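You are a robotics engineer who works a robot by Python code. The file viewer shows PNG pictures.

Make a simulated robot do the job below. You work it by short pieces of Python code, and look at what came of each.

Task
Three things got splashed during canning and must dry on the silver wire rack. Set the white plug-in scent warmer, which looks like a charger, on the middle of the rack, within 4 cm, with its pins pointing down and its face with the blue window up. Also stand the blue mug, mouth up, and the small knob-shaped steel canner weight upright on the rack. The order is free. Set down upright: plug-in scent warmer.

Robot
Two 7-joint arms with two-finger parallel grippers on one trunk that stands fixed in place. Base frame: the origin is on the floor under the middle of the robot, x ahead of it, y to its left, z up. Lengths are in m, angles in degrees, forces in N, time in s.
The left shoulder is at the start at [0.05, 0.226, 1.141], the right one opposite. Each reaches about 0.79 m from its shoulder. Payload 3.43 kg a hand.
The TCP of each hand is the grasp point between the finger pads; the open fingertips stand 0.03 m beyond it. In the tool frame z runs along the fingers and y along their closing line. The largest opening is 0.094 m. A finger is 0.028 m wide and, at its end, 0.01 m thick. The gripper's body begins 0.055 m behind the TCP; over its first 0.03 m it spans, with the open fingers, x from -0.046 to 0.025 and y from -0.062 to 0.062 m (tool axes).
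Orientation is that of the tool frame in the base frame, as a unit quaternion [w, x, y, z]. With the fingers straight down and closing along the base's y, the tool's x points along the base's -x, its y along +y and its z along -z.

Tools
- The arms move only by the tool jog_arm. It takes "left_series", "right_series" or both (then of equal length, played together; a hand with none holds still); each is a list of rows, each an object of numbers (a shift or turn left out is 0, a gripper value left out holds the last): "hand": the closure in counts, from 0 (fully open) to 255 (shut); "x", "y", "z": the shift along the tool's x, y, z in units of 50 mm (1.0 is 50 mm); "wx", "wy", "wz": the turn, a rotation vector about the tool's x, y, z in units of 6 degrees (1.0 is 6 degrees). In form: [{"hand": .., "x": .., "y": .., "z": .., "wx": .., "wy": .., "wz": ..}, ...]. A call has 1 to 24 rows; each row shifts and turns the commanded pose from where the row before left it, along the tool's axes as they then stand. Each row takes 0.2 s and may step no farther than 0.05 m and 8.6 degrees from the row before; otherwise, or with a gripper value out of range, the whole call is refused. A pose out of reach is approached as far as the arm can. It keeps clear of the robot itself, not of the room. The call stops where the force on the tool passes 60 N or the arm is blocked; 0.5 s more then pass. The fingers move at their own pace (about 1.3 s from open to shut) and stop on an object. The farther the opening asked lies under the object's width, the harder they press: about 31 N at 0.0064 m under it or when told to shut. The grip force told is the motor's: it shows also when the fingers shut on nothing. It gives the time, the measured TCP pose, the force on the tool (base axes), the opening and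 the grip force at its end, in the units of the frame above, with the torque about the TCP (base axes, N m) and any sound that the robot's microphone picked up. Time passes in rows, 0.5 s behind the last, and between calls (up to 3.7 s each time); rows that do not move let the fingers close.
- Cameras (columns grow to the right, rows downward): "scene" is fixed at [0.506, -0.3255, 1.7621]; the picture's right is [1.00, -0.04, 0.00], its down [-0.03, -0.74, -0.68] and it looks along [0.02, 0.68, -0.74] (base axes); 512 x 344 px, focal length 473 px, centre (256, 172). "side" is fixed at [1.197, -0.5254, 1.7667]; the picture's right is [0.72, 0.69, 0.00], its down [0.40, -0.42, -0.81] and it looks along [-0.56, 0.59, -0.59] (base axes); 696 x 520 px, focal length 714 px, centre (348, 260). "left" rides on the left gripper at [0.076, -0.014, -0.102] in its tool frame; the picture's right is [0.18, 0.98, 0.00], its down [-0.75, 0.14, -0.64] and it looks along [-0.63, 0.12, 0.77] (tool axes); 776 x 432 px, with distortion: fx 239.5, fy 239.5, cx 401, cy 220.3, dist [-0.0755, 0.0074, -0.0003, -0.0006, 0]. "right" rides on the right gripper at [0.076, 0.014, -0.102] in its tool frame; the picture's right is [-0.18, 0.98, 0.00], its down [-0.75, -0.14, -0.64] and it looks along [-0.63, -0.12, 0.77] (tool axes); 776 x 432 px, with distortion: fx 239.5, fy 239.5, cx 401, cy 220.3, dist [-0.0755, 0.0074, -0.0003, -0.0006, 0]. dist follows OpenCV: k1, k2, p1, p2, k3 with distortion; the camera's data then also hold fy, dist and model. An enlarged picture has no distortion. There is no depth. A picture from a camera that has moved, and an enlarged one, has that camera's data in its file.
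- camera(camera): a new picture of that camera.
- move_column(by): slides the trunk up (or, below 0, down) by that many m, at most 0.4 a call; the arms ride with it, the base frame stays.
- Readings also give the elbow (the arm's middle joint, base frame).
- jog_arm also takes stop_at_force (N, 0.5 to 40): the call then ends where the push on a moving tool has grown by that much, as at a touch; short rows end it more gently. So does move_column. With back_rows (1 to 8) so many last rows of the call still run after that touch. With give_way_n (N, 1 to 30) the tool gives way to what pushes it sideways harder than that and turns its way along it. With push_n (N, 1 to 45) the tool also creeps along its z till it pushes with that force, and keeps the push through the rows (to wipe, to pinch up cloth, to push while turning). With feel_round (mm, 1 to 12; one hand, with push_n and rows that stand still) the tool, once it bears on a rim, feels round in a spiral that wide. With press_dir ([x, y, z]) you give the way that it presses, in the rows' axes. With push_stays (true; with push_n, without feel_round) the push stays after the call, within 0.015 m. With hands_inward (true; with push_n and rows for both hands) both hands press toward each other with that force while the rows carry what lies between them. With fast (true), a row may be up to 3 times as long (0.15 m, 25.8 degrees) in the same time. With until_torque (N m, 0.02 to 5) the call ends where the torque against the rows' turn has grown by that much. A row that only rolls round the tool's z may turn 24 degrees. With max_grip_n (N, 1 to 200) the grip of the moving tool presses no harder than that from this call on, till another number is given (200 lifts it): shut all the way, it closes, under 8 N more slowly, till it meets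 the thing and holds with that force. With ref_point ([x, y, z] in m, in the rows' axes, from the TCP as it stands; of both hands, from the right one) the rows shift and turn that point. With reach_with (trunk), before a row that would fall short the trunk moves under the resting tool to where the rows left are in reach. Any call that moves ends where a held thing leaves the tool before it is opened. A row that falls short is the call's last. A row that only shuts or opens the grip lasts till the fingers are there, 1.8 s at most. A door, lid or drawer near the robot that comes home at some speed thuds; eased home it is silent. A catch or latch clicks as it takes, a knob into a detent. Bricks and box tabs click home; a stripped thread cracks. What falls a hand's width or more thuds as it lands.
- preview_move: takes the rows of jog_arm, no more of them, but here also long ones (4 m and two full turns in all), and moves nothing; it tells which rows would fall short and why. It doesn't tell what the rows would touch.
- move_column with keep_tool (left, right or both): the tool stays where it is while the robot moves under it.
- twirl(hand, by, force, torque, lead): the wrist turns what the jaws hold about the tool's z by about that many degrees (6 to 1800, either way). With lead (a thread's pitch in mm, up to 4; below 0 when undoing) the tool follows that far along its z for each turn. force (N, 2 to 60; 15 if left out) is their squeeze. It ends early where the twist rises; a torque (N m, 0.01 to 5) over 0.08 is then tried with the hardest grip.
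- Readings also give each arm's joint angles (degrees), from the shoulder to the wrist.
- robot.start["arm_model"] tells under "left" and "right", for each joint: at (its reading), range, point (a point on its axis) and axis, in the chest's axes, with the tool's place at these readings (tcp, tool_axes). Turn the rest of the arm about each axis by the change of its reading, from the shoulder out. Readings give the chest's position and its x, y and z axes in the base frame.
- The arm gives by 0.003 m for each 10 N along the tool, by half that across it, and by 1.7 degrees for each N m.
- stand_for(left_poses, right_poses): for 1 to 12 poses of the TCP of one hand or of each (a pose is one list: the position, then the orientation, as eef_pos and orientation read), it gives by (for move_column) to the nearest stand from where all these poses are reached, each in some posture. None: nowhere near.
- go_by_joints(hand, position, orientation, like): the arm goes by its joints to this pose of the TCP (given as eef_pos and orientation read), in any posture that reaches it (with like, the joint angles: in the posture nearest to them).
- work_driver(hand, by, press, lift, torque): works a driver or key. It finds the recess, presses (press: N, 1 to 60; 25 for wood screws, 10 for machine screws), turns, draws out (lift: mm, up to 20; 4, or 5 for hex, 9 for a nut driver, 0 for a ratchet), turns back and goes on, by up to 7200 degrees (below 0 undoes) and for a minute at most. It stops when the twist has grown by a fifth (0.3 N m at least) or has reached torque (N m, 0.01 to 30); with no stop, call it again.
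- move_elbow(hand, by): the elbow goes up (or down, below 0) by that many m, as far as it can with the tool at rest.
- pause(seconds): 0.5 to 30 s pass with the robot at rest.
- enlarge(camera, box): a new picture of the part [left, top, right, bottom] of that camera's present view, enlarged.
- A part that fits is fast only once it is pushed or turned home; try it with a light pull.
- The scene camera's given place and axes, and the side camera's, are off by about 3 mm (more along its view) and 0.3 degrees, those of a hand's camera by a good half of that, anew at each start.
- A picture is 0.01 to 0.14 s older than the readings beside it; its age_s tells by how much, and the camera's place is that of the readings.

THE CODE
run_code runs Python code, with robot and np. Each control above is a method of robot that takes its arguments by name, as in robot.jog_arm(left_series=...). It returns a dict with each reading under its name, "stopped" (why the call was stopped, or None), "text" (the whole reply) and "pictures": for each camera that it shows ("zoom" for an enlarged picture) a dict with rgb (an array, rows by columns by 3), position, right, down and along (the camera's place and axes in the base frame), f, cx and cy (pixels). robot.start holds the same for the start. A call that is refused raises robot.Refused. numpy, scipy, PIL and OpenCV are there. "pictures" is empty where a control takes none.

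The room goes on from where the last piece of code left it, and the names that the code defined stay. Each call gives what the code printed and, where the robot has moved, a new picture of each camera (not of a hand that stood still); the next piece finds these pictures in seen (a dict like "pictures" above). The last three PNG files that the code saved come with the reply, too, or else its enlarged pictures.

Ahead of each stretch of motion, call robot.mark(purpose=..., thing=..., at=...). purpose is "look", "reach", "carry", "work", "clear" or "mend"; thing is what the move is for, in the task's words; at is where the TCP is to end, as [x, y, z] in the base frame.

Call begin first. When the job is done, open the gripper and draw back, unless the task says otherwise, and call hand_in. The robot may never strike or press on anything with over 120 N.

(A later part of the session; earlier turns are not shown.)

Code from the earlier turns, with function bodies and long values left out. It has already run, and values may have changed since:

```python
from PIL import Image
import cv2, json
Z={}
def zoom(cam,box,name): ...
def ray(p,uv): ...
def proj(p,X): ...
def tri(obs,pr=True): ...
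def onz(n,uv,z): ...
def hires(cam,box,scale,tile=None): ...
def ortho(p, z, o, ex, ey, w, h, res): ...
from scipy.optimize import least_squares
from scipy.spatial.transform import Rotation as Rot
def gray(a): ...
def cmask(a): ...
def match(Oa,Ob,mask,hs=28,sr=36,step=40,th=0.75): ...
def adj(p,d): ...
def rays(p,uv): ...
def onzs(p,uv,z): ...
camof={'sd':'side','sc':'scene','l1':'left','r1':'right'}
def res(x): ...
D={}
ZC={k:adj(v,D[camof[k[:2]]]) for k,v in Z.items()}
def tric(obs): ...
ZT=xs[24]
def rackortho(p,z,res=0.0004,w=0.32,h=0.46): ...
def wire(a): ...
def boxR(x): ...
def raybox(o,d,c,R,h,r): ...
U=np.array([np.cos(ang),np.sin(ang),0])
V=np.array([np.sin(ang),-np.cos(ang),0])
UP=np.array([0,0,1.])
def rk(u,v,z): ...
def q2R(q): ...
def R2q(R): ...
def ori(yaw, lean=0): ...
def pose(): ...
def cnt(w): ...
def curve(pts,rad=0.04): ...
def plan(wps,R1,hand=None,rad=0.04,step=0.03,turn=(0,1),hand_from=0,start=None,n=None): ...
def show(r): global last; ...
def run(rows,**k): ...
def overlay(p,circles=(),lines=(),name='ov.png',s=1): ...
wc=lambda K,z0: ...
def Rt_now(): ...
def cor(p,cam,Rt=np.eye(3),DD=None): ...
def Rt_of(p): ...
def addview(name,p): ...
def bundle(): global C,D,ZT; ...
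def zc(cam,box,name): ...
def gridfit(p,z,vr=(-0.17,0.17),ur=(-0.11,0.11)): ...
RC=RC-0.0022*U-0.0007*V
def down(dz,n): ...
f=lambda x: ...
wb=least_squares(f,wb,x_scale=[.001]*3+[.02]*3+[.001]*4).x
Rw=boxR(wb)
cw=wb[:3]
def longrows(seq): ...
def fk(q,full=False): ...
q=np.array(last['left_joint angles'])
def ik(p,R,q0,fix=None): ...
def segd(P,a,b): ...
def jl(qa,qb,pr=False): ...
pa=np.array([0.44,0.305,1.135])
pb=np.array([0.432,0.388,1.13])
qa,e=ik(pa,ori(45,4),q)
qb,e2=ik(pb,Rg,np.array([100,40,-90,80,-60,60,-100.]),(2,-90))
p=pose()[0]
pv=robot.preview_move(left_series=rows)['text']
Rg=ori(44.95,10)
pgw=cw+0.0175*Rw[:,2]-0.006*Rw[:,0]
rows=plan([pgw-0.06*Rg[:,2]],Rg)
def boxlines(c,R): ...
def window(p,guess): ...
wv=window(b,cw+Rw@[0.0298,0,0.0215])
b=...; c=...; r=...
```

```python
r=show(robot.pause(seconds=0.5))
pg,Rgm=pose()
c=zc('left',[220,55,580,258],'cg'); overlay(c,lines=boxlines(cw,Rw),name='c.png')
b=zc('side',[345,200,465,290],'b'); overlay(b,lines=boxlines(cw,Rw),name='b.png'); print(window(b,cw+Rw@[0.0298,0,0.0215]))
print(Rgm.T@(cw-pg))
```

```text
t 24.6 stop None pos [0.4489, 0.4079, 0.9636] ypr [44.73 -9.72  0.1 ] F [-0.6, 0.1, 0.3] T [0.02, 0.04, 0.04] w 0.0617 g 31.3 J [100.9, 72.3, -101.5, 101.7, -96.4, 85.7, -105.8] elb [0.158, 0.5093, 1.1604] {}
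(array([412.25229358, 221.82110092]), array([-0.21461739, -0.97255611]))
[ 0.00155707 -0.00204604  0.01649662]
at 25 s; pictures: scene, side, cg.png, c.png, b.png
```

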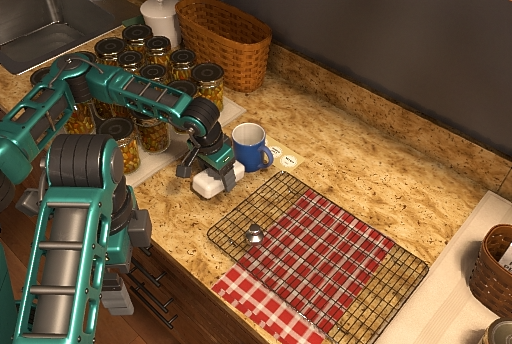

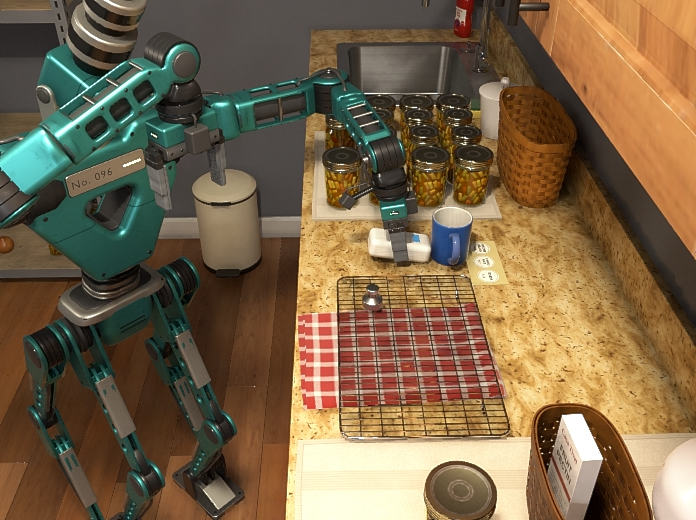

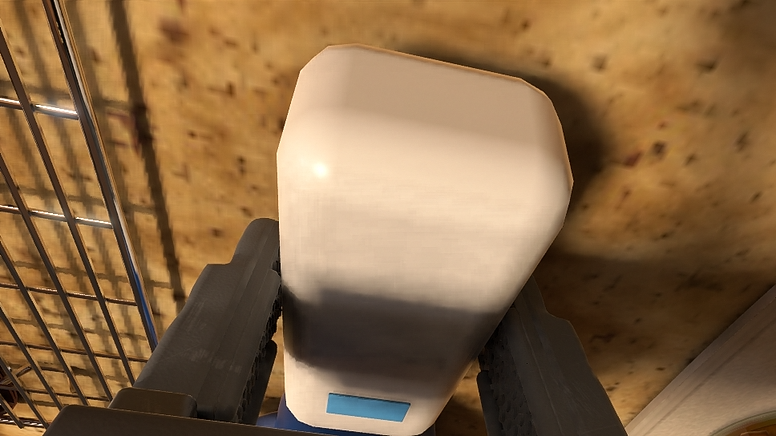

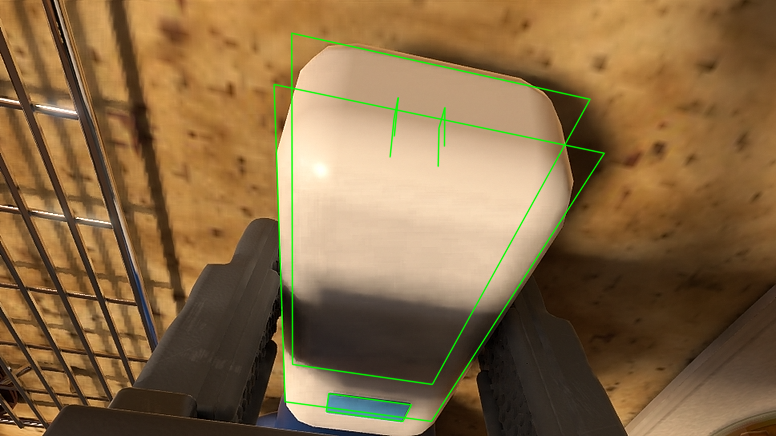

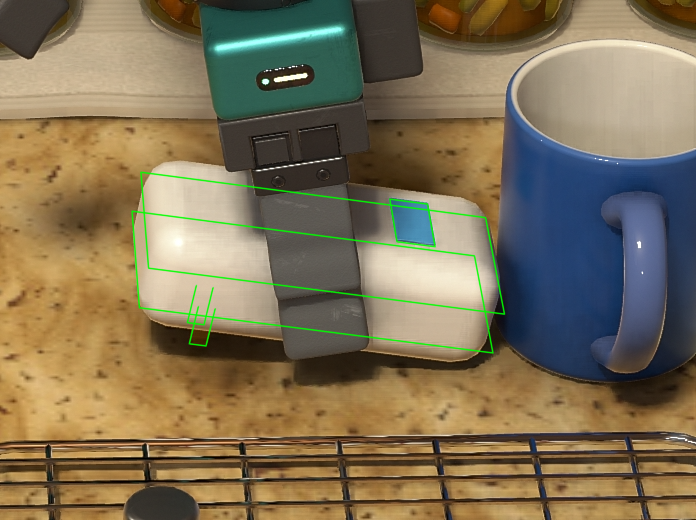

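```python
off=np.array([0.0016,-0.0018,0.0165]); Rrel=ori(45,9.72).T@Rot.from_euler('ZY',[45,9.7],degrees=True).as_matrix()
ZR=ZT+0.0182
Rp=ori(45.03,19.5); ctg=rk(-0.013,0.0007,ZR+0.0207); ptg=ctg-Rp@off; print(ptg)
cmd=(np.array([0.4488,0.4075,0.9639]),ori(44.8,9.72))
robot.mark(purpose='carry',thing='plug-in scent warmer',at=ptg.tolist())
rows=plan([pg+0.095*UP-0.012*U,[ptg[0],ptg[1],1.058],ptg+0.025*UP],Rp,rad=[0.06,0.04],turn=(0.15,0.85),start=cmd,step=0.028)
pv=robot.preview_move(left_series=rows)['text']; print(len(rows),pv)
assert pv.startswith('every row')
r=run(rows+[{}])
def held():
    p,R=pose(); return p+R@off,R@Rrel
def wires():
    return [[rk(u,k*0.01247,ZR-0.001) for u in np.linspace(-0.12,0.12,5)] for k in (-4,0,4)]
ch,Rh=held(); print((ch-RC)@U,(ch-RC)@V,ch[2]-ZR-0.0372)
c=zc('left',[220,55,580,258],'c'); print(window(c,ch+Rh@[0.0298,0,0.0215]),window(ZC['cg'],cw+Rw@[0.0298,0,0.0215]))
c=zc('left',[220,0,580,203],'c'); overlay(c,lines=boxlines(ch,Rh)+wires(),name='c.png')
b=zc('side',[360,275,476,362],'b'); overlay(b,lines=boxlines(ch,Rh)[2:],name='b.png')
pr=robot.camera(camera='right')['pictures']['right']; uv=proj(pr,ch)[0]; print(uv)
a=zc('right',[int(uv[0]-80),int(uv[1]-65),int(uv[0]+80),int(uv[1]+25)],'a')
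```

```text
[0.63839788 0.19837654 0.97109077]
20 every row is in reach
t 28.9 stop None pos [0.6378, 0.1985, 0.9964] ypr [ 4.532e+01 -1.934e+01  3.000e-02] F [0.4, -0.2, -0.9] T [-0.02, 0.05, 0.01] w 0.0617 g 31.1 J [97.7, 19.1, -98.8, 54.7, -99.6, 85.9, -98.9] elb [0.3413, 0.3028, 1.175] {}
-0.013369351759890433 0.00016070710850441154 0.008797554159505352
(array([366.79489728, 407.78495693]), array([-3.34877568,  3.14262232])) (array([366.7820685 , 407.67125588]), array([-0.82676793, -0.56100617]))
[518.55987159 237.79981061]
at 29 s; pictures: scene, left, side, c.png, b.png, a.png
```

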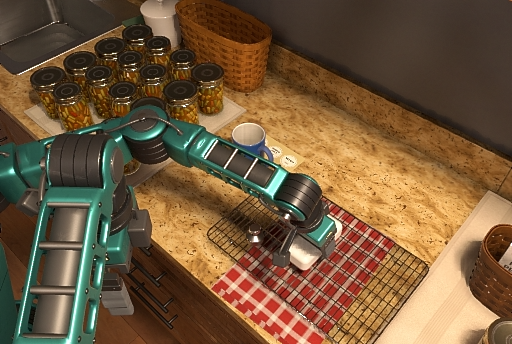

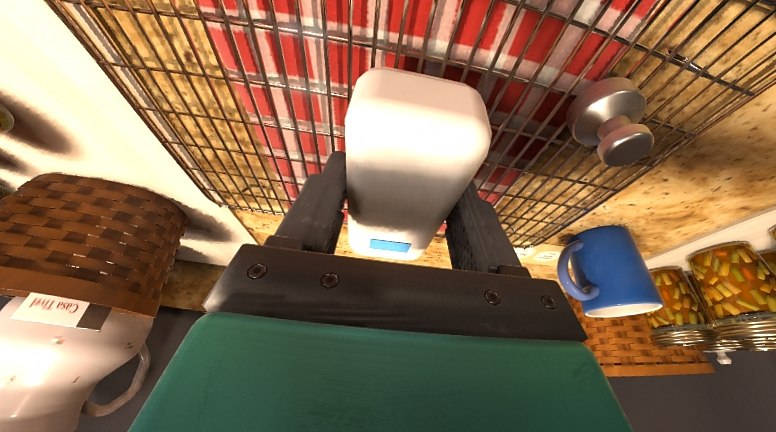

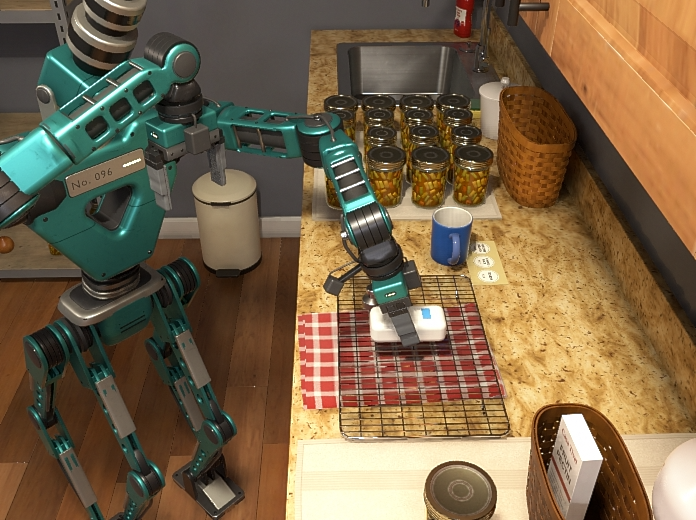

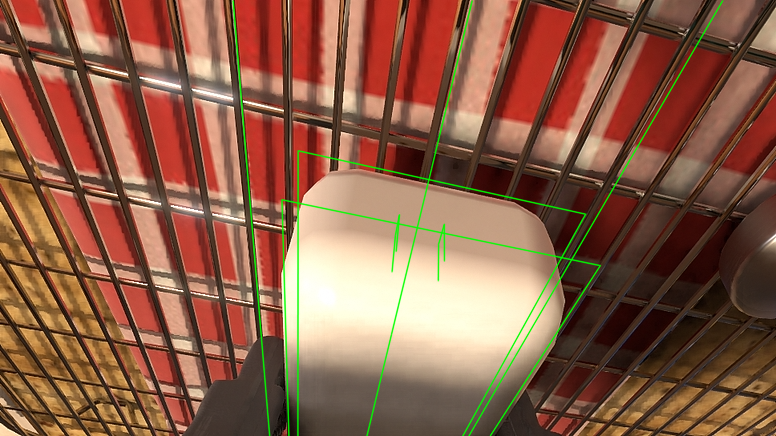

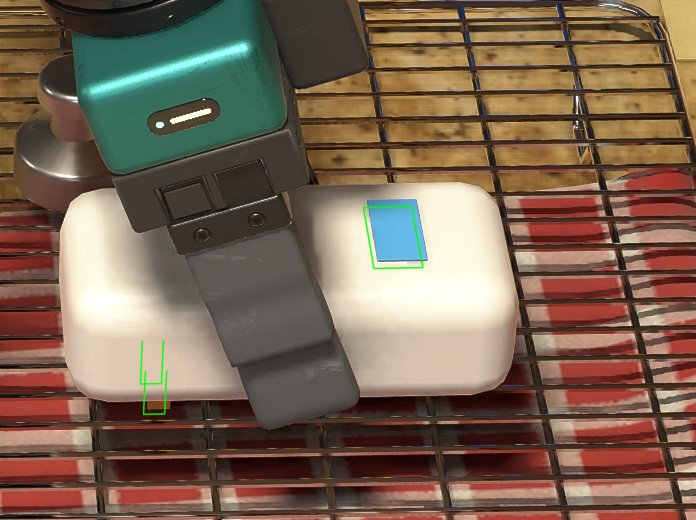

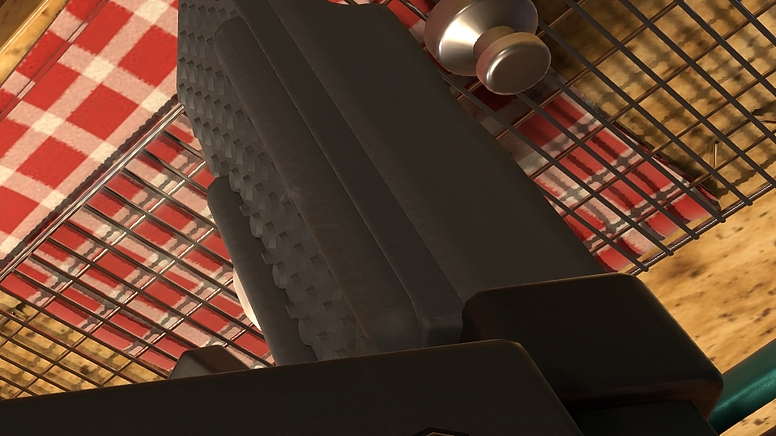

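```python
R=pose()[1]
rows=[]
for dz in [0.004]*5+[0.002]*6:
    d=R.T@(-dz*UP+(0.0002*V if dz>0.003 else 0))/0.05; rows.append(dict(x=float(d[0]),y=float(d[1]),z=float(d[2])))
r=run(rows,stop_at_force=3.0)
ch,Rh=held(); print((ch-RC)@U,(ch-RC)@V,'body over rack',ch[2]-ZR-0.0207)
c=zc('left',[220,55,580,258],'c'); print(window(c,ch+Rh@[0.0298,0,0.0215]))
b=zc('side',[360,285,476,372],'b'); a=zc('scene',[265,215,370,290],'a')
```

```text
t 30.4 stop stopped in row 5 (left hand): the force on the tool changed by as much as was asked; the commanded pose now lies on the row's line, as far along as the tool got pos [0.6392, 0.1978, 0.9867] ypr [ 4.532e+01 -1.934e+01  3.000e-02] F [-0.3, -0.5, -0.1] T [-0.05, 0.01, 0.01] w 0.0617 g 31.0 J [96.7, 18.8, -99.1, 54.4, -100.0, 85.0, -98.6] elb [0.3412, 0.3034, 1.1703] {}
-0.012875154585388604 0.0016458903136054846 body over rack 0.015597554159505419
(array([366.85785953, 407.77959866]), array([0.39328722, 1.46998194]))
at 30 s; pictures: scene, left, side, c.png, b.png, a.png
```

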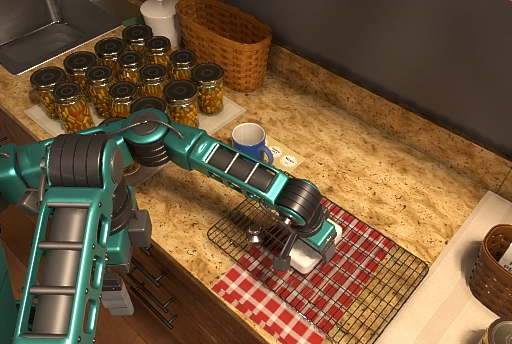

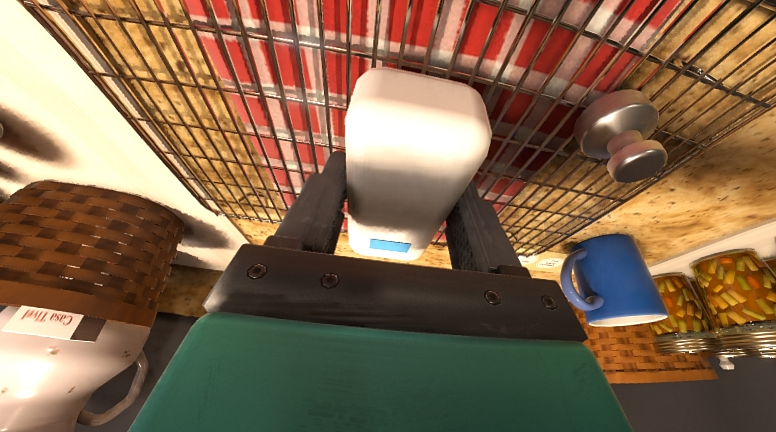

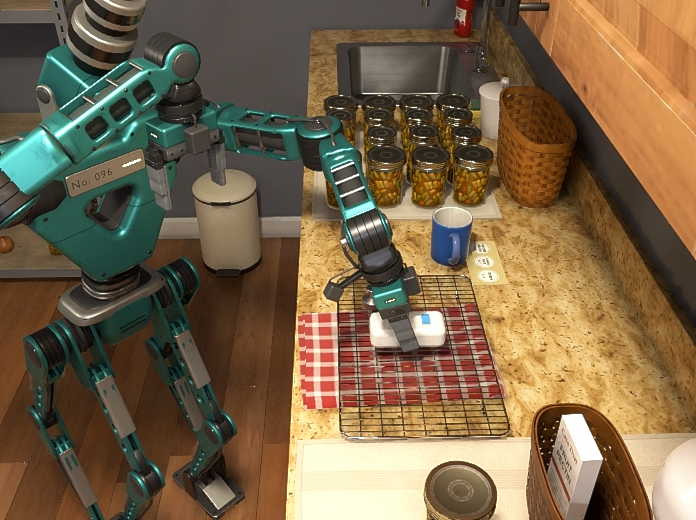

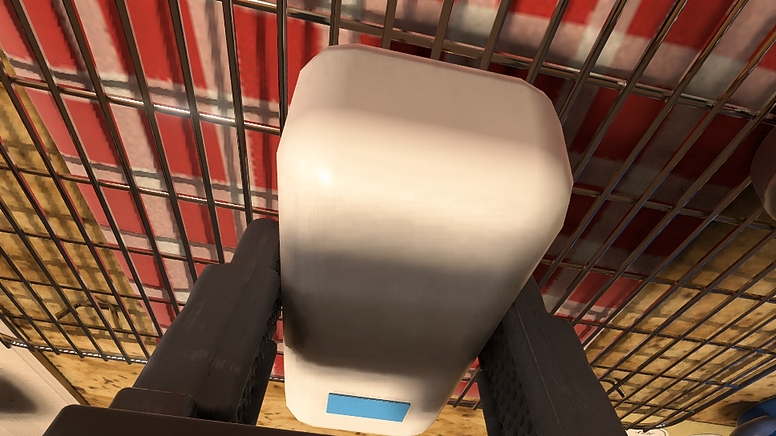

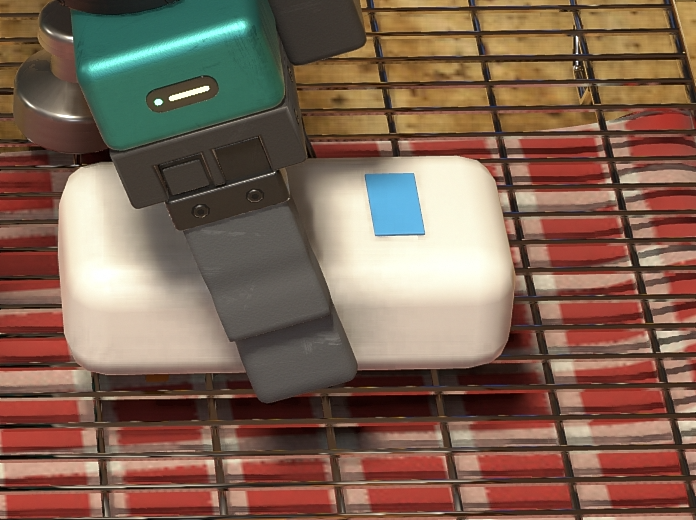

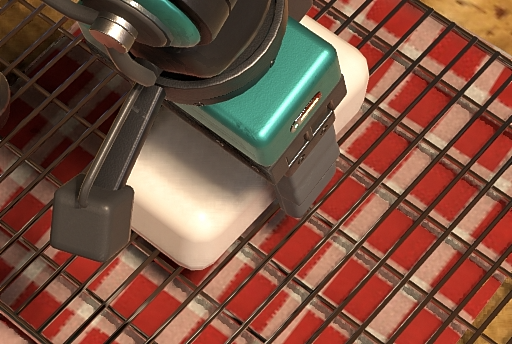

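```python
r=show(robot.pause(seconds=1.0))
ch,Rh=held()
b=zc('side',[366,335,406,365],'b')
g=dict(b); g['rgb']=(255*(b['rgb']/255.)**0.55).astype(np.uint8); Image.fromarray(g['rgb']).save('b.png')
overlay(g,lines=boxlines(ch,Rh)[3:]+[[rk(u,k*0.01247,ZR-0.001) for u in (-0.04,-0.03)] for k in range(0,5)],name='b2.png')
c=zc('left',[220,0,580,203],'c'); p,R=pose()
overlay(c,lines=boxlines(ch,Rh)[3:]+[[rk(u,k*0.01247,ZR-0.001) for u in np.linspace(-0.12,0.12,5)] for k in (-1,0,1)]+[[p+R@[0.014,s*0.03085,z] for z in(-0.02,0.03)] for s in(-1,1)],name='c.png')
```

```text
t 31.4 stop None pos [0.6392, 0.1979, 0.9867] ypr [ 4.532e+01 -1.934e+01  3.000e-02] F [0.3, -1.0, -0.2] T [-0.09, 0.04, 0.0] w 0.0617 g 30.5 J [96.7, 18.8, -99.1, 54.4, -100.0, 85.0, -98.6] elb [0.3412, 0.3034, 1.1703] {}
at 31 s; pictures: scene, side, b.png, b2.png, c.png
```

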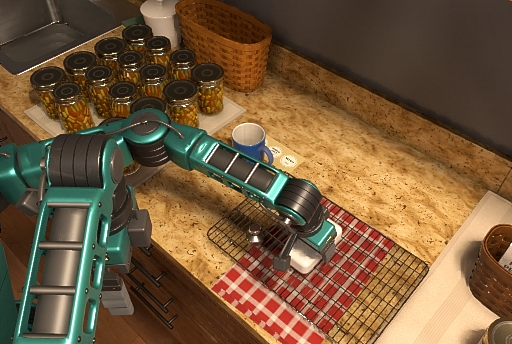

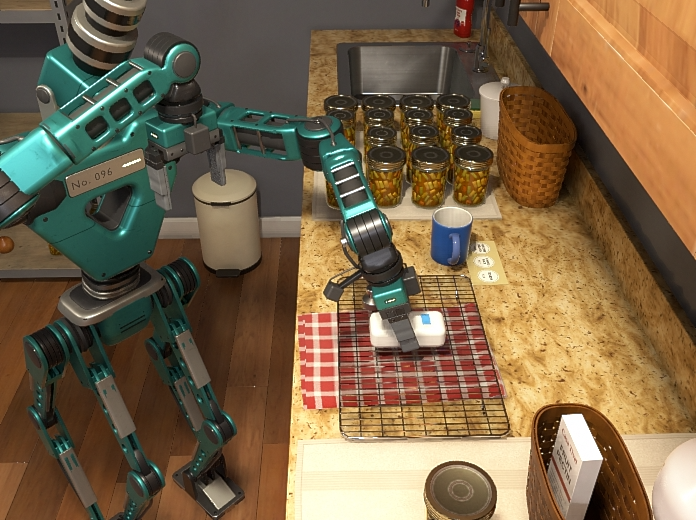

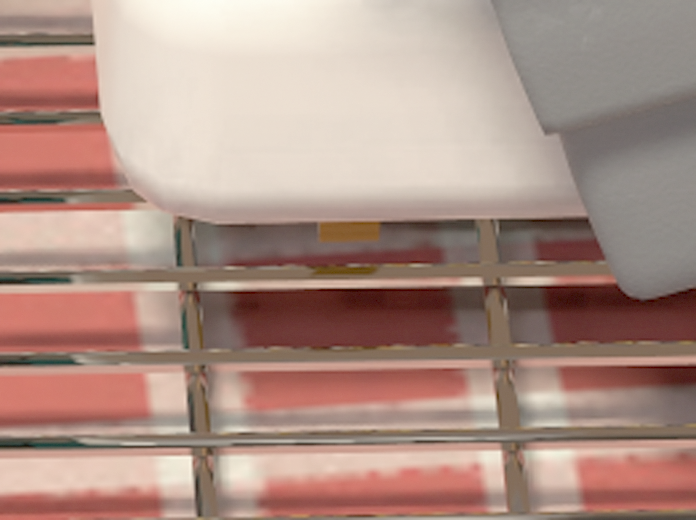

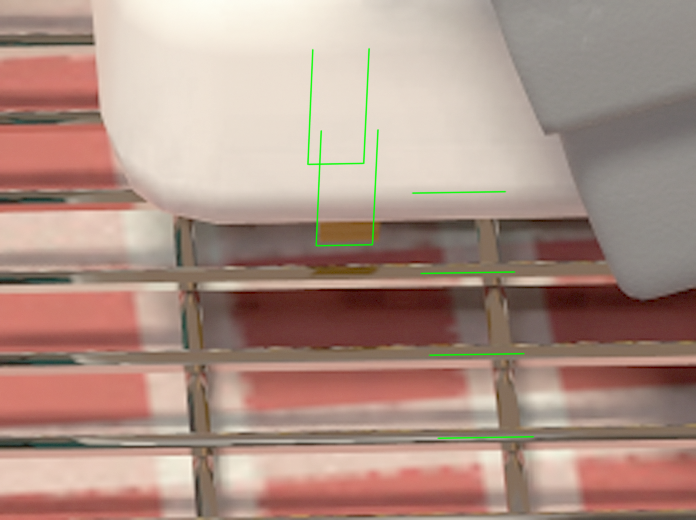

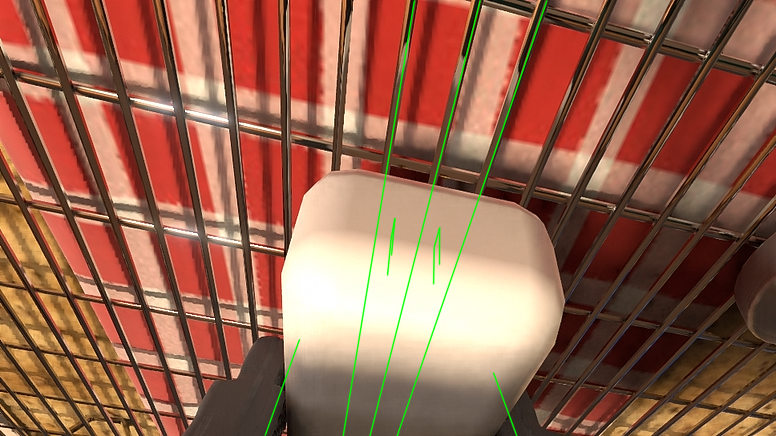

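```python
p,R=pose()
stepv=-0.001*V+0.0005*U
robot.mark(purpose='carry',thing='plug-in scent warmer',at=(p+12*stepv).tolist())
d=R.T@stepv/0.05; rows=[dict(x=float(d[0]),y=float(d[1]),z=float(d[2])) for _ in range(12)]
try:
    r=run(rows,push_n=2.5,press_dir=[float(x) for x in R.T@(-UP)],stop_at_force=6)
    print(r['text'])
except robot.Refused as e: print('refused',e)
ch,Rh=held(); print((ch-RC)@U,(ch-RC)@V,'body over rack',ch[2]-ZR-0.0207)
c=zc('left',[220,55,580,258],'c'); print(window(c,ch+Rh@[0.0298,0,0.0215]))
b=zc('side',[366,335,406,365],'b')
g=dict(b); g['rgb']=(255*(b['rgb']/255.)**0.55).astype(np.uint8)
overlay(g,lines=[[rk(u,k*0.01247,ZR-0.001) for u in (-0.03,-0.02)] for k in range(0,5)],name='b.png')
```

```text
t 34.2 stop None pos [0.6359, 0.2095, 0.9871] ypr [ 45.32 -19.24   0.08] F [-0.5, 0.3, -0.2] T [-0.05, 0.08, -0.02] w 0.0617 g 31.3 J [96.9, 21.4, -99.2, 57.1, -100.1, 84.9, -98.5] elb [0.3384, 0.3195, 1.1729] {}
time: 34.2
left_eef_pos: [0.6359, 0.2095, 0.9871]
left_orientation: [0.154, -0.38, 0.91, 0.065]
left_wrist_force: [-0.5, 0.3, -0.2]
left_torque: [-0.05, 0.08, -0.02]
left_gripper_width: 0.0617
left_finger_force: 31.3
left_joint angles: [96.9, 21.4, -99.2, 57.1, -100.1, 84.9, -98.5]
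left_elbow: [0.3384, 0.3195, 1.1729]
right_eef_pos: [0.3471, 0.0132, 1.2209]
right_orientation: [0.0, 0.0, 1.0, 0.0]
right_wrist_force: [0.6, -0.5, 0.2]
right_torque: [-0.05, 0.01, -0.01]
right_gripper_width: 0.0942
right_finger_force: 0.2
right_joint angles: [119.6, 9.5, -73.6, 85.6, -60.4, 111.0, -93.9]
right_elbow: [0.3105, -0.2593, 1.2955]
left joints allow a turn about the tool's z of: [70.0, -270.0]
trunk travel left (down, up): [-0.169, 0.098]
chest position: [0.0008, -0.0009, 1.14]
chest axes: [[1.0, 0.0, 0.0001], [0.0, 1.0, 0.0001], [-0.0001, -0.0001, 1.0]]
-0.006959030169814084 -0.008970191627120594 body over rack 0.015989028719923633
(array([366.82956811, 407.75581395]), array([ 4.8485636 , -1.45824694]))
at 34 s; pictures: scene, left, side, c.png, b.png
```

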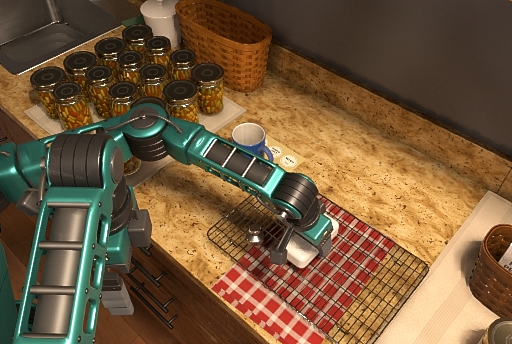

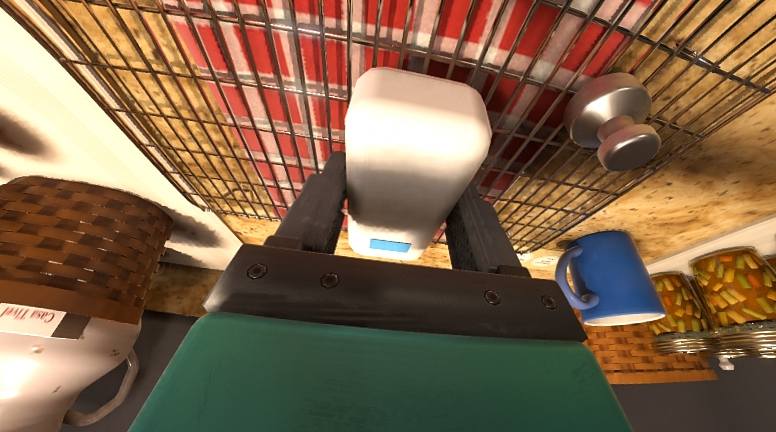

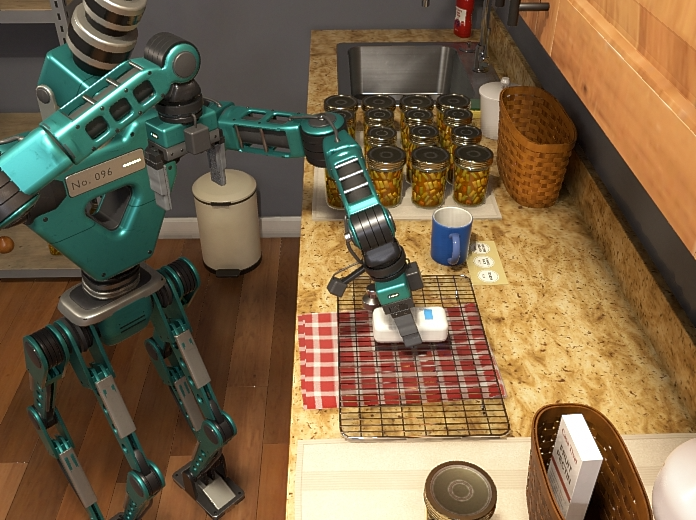

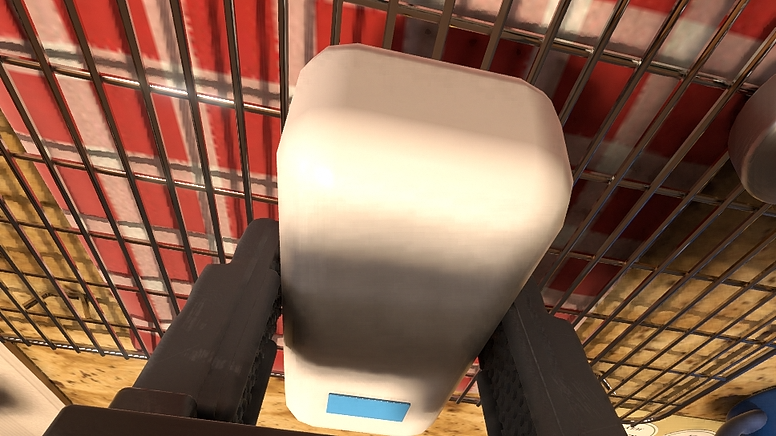

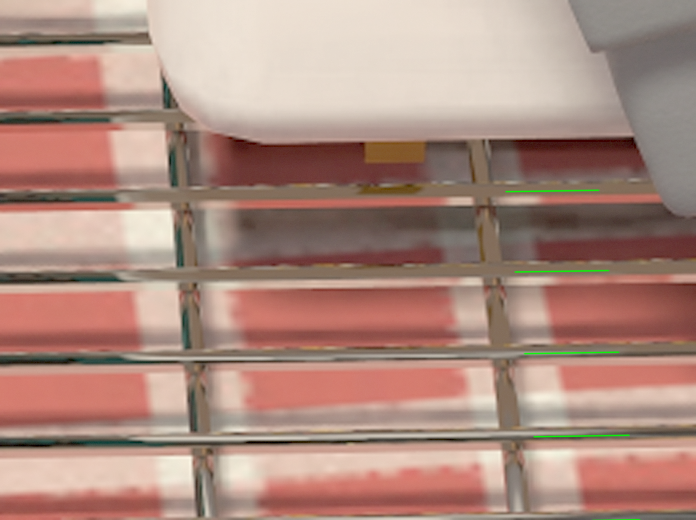

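```python
ref=off+Rrel@[-0.032,0,-0.0372]; p,R=pose()
Rn=R@Rot.from_euler('y',9.6,degrees=True).as_matrix(); pn=p+R@ref-Rn@ref; print(ref,pn)
robot.mark(purpose='carry',thing='plug-in scent warmer',at=pn.tolist())
r=run([{'wy':w/6} for w in (1.8,2.6,2.4,1.8,1.0)],ref_point=[float(x) for x in ref])
ch,Rh=held(); print((ch-RC)@U,(ch-RC)@V,ch[2]-cw[2])
b=zc('side',[360,285,476,372],'b')
# mug, measured again with the refined cameras
for n in ('sd1','sc1','r1'): ZC[n]=adj(Z[n],D[camof[n[:2]]])
MT=tric([('sd1',(552,152)),('sc1',(305.5,63.5)),('r1',(491,330))])
HT=tric([('sd1',(567,255)),('sc1',(365,120)),('r1',(340,376))]); print('handle dir',np.degrees(np.arctan2(*(HT-MT)[1::-1])),np.linalg.norm((HT-MT)[:2]))
m=zc('side',[395,190,511,277],'m'); overlay(m,[(MT,0.04),([MT[0],MT[1],ZT+0.003],0.04)],name='m.png')
```

```text
[ 0.04414805 -0.0018      0.04094388] [0.64185429 0.21553542 0.98165377]
t 35.7 stop None pos [0.6409, 0.2159, 0.9805] ypr [44.97 -9.84 -0.22] F [0.4, -0.5, 0.5] T [-0.04, 0.02, 0.0] w 0.0617 g 30.5 J [94.8, 18.2, -95.5, 44.0, -93.2, 87.2, -109.2] elb [0.343, 0.3036, 1.162] {}
-0.001594498590958619 -0.009848366766013219 0.016902359372882314
[0.521  0.4845 1.0095] [np.float64(0.6), np.float64(1.4), np.float64(0.9)]
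[0.5694 0.4322 0.988 ] [np.float64(6.0), np.float64(2.7), np.float64(6.8)]
handle dir -47.169031653069624 0.07127339808976452
at 36 s; pictures: scene, left, side, b.png, m.png
```

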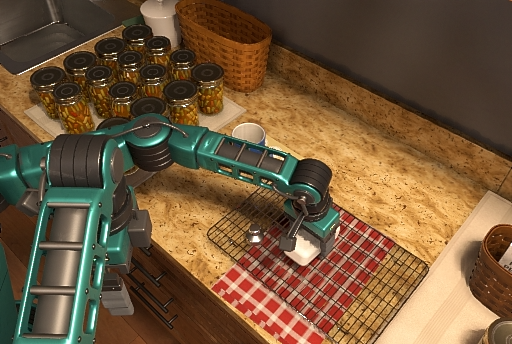

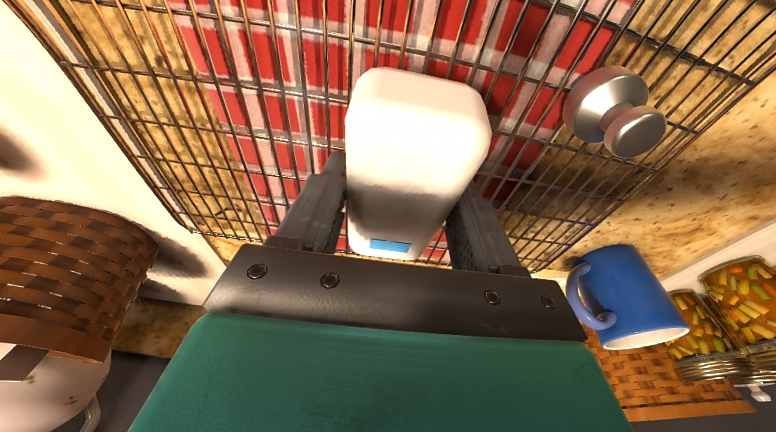

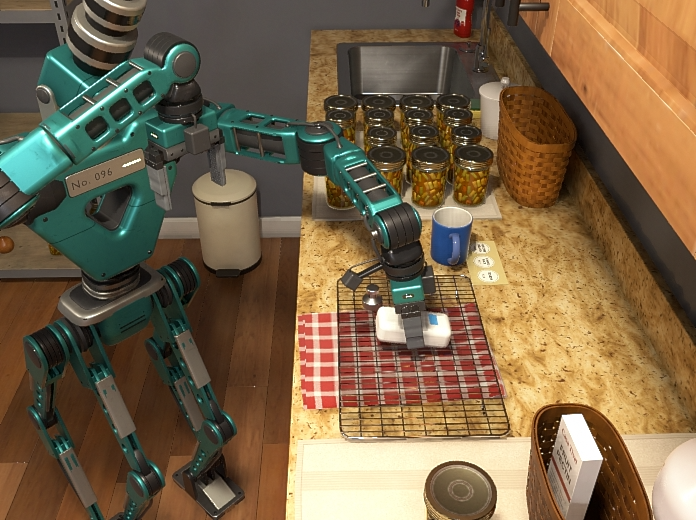

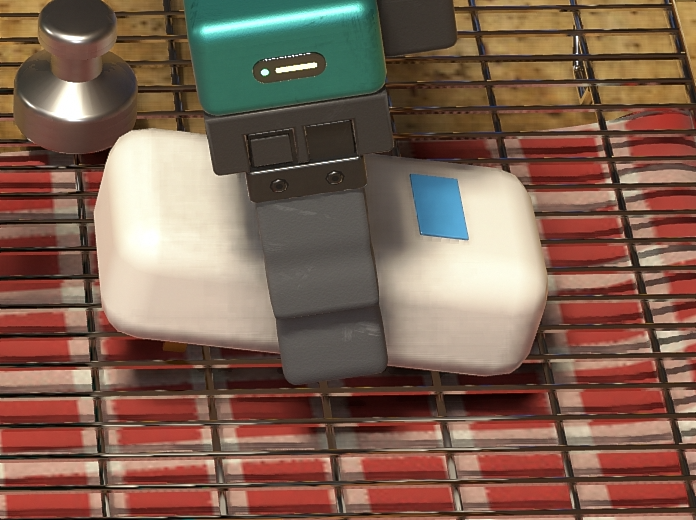

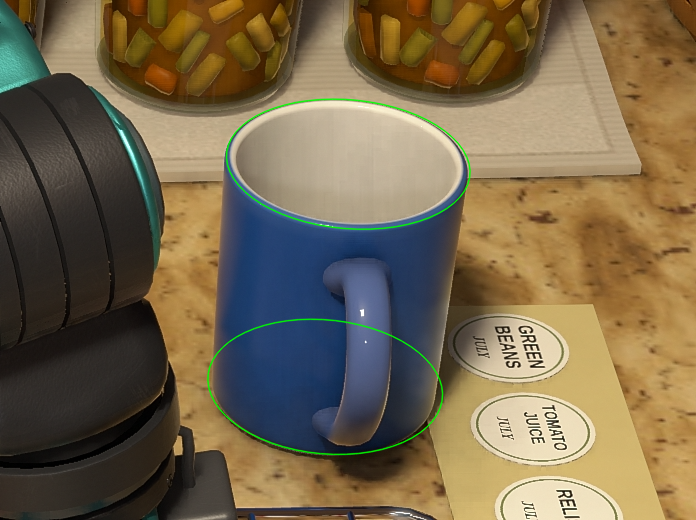

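```python
MG=np.array([0.520,0.4857,0]); Rm=ori(-15,6); pm=MG+0.991*UP-0.0006*np.array([1,0,0])
p,R=pose()
robot.mark(purpose='clear',thing='plug-in scent warmer',at=(p+0.07*UP).tolist())
r=run([{'hand':0}])
p,R=pose()
rows=plan([p-0.105*R[:,2],pm+0.10*UP,pm+0.072*UP],Rm,rad=[0.055,0.03],turn=(0.2,0.92))
pv=robot.preview_move(left_series=rows)['text']; print(len(rows),pv)
assert pv.startswith('every row') and r['left_gripper_width']>0.085
robot.mark(purpose='reach',thing='blue mug',at=pm.tolist())
r=run(rows+[{}])
c=zc('left',[220,40,580,243],'c'); overlay(c,[(MT,0.04)],name='c.png')
b=zc('side',[340,270,490,382],'b')
```

```text
t 36.6 stop None pos [0.6408, 0.2161, 0.9805] ypr [44.97 -9.84 -0.22] F [-0.2, 0.9, 0.0] T [0.01, 0.03, -0.03] w 0.0938 g 0.1 J [94.8, 18.3, -95.5, 44.1, -93.2, 87.2, -109.2] elb [0.343, 0.3036, 1.162] {}
19 left hand would fall short: row 14, 15, 16 (row 14: joint 7 at its end (1 is at the shoulder); short by 0.012 m and 3.0 degrees; another posture of the arm reaches the last pose; with reach_with the robot looks for a place from which the rows are in reach)
Traceback (most recent call last):
  File "code31", line 9, in <module>
    assert pv.startswith('every row') and r['left_gripper_width']>0.085
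           ^^^^^^^^^^^^^^^^^^^^^^^^^^^^^^^^^^^^^^^^^^^^^^^^^^^^^^^^^^^^
AssertionError
at 37 s; pictures: scene, left, side
```

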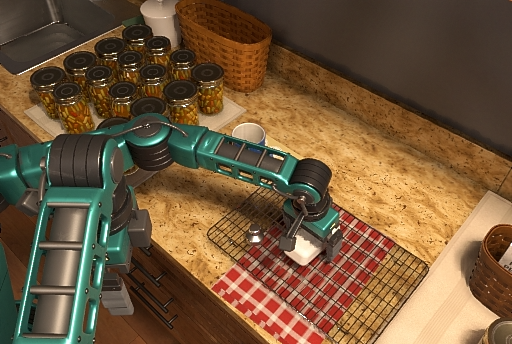

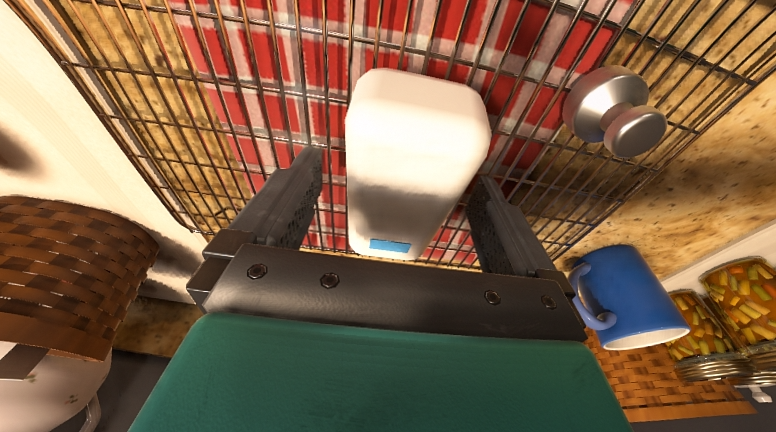

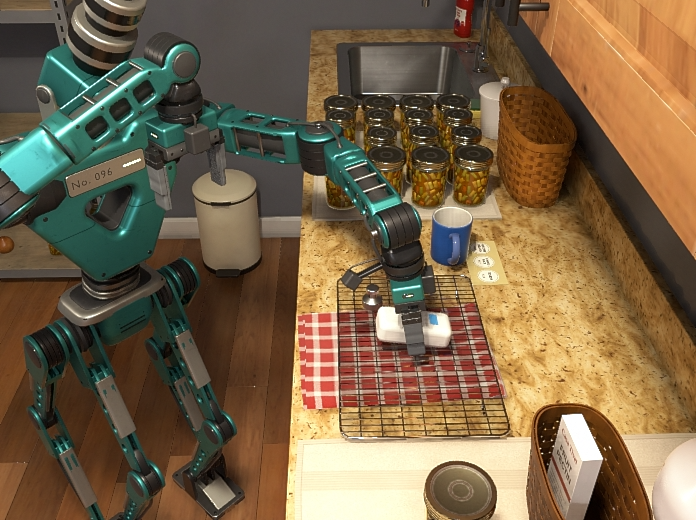

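```python
Rm=ori(98,0); pm=MG+0.992*UP
Rm2=ori(130,0); pm2=rk(0.038,-0.125,1.0095)
p,R=pose()
print(robot.preview_move(left_series=longrows([(p-0.1*R[:,2],R),(pm+0.09*UP,Rm),(pm,Rm),(pm+0.06*UP,Rm),(pm2+0.045*UP,Rm2),(pm2,Rm2),(pm2+0.08*UP,Rm2)]))['text'])
rows=plan([p-0.105*R[:,2],pm+0.098*UP,pm+0.072*UP],Rm,rad=[0.055,0.03],turn=(0.25,0.92))
pv=robot.preview_move(left_series=rows)['text']; print(len(rows),pv)
assert pv.startswith('every row')
robot.mark(purpose='reach',thing='blue mug',at=pm.tolist())
r=run(rows+[{}])
c=zc('left',[220,40,580,243],'c'); overlay(c,[(MT,0.04)],name='c.png')
b=zc('side',[340,270,490,382],'b')
m=zc('side',[385,160,521,277],'m'); overlay(m,[(MT,0.04)],name='m.png')
```

```text
every row is in reach
19 every row is in reach
t 40.7 stop None pos [0.5189, 0.4862, 1.0646] ypr [98.11 -0.31 -0.18] F [-0.6, 0.7, -0.2] T [-0.01, 0.04, -0.01] w 0.0938 g 0.0 J [104.5, 55.5, -91.9, 55.4, -89.2, 102.9, -82.1] elb [0.2319, 0.4658, 1.1853] {}
at 41 s; pictures: scene, left, side, c.png, b.png, m.png
```

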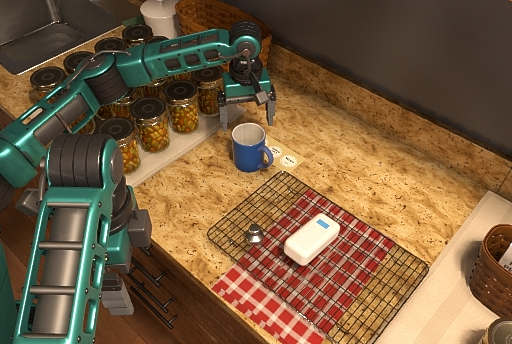

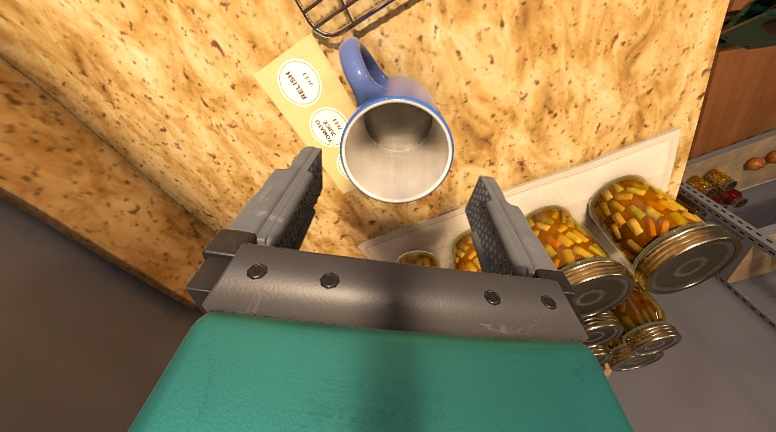

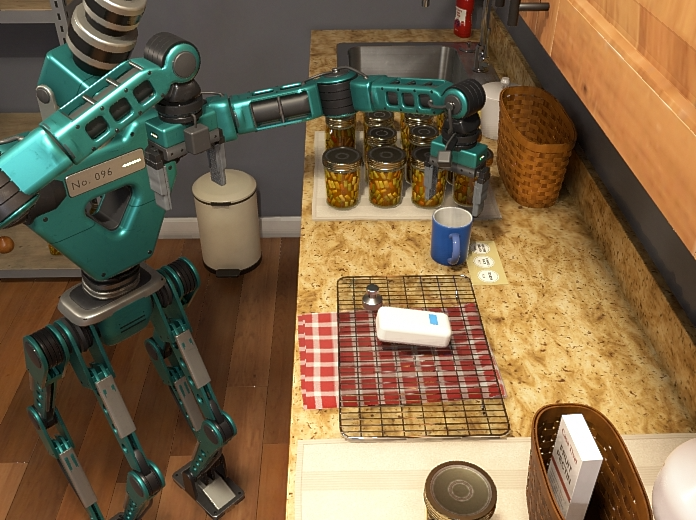

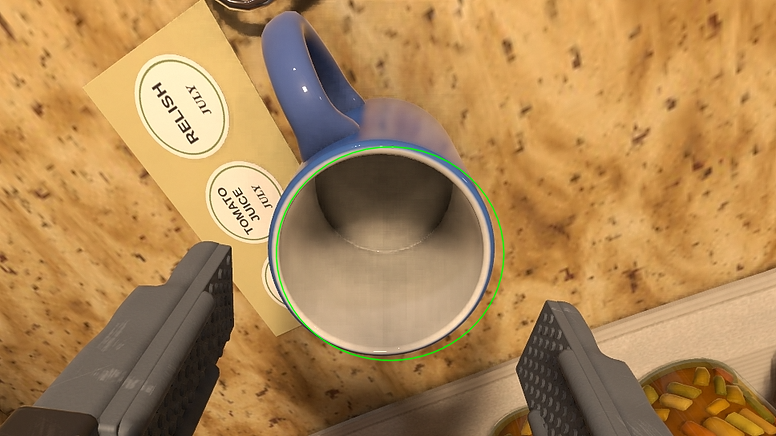

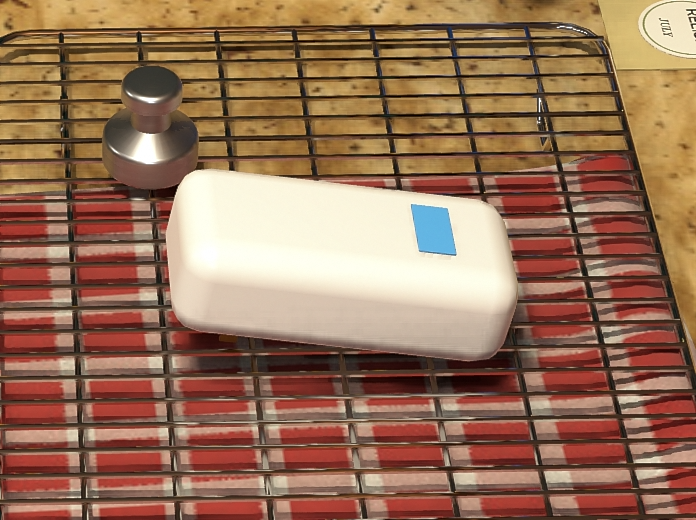

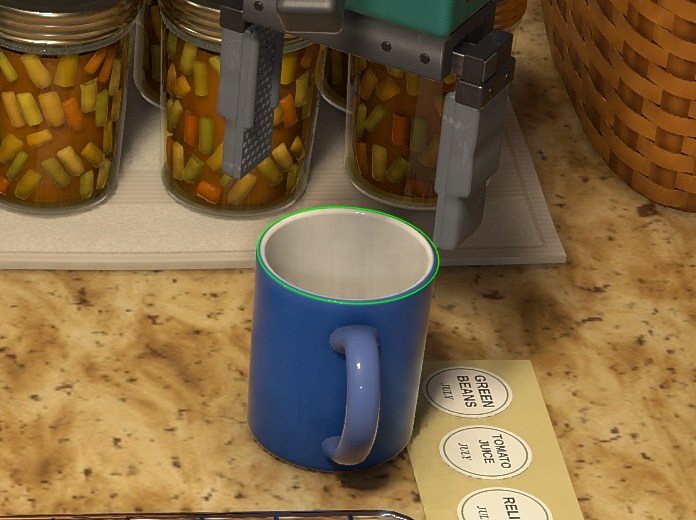

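```python
p,R=pose()
P=np.array([onz(ZC['c'],uv,MT[2]-0.001)[:2] for uv in [(268,255),(495,250),(385,141),(382,356),(300,324),(463,325),(463,172),(303,172)]])
s=least_squares(lambda x:np.linalg.norm(P-x[:2],axis=1)-x[2],[0.52,0.48,0.04]).x; print(s)
MG=np.array([s[0],s[1],0])+0.0018*R[:,1]; MG[2]=0; print(MG)
pm=MG+0.992*UP
r=run(plan([pm+0.05*UP,pm],ori(98),step=0.016,rad=0.01))
c=zc('left',[220,55,580,258],'c'); overlay(c,[([s[0],s[1],MT[2]],0.04)],name='c0.png')
m=zc('side',[385,160,521,277],'m'); overlay(m,[(MT,0.04)],name='m.png')
if r['stopped'] is None and np.linalg.norm(r['left_wrist_force'])<3:
    r=run([{'hand':255}],max_grip_n=28)
    c=zc('left',[220,55,580,258],'cm')
```

```text
[0.52416528 0.4841582  0.04003294]
[0.5223833  0.48390417 0.        ]
t 42.7 stop None pos [0.5243, 0.4851, 0.9918] ypr [98.03  0.24  0.1 ] F [0.0, -0.1, 0.4] T [0.0, 0.0, 0.02] w 0.0938 g 0.0 J [98.5, 57.0, -96.4, 58.0, -86.3, 93.2, -81.0] elb [0.2279, 0.4726, 1.164] {}
t 43.7 stop None pos [0.524, 0.485, 0.992] ypr [98.03  0.24  0.1 ] F [-0.6, 0.1, -0.4] T [0.0, -0.04, -0.03] w 0.0796 g 30.4 J [98.5, 57.1, -96.3, 58.2, -86.4, 93.2, -80.9] elb [0.2279, 0.4726, 1.164] {}
at 44 s; pictures: scene, left, side, c0.png, m.png, cm.png
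```

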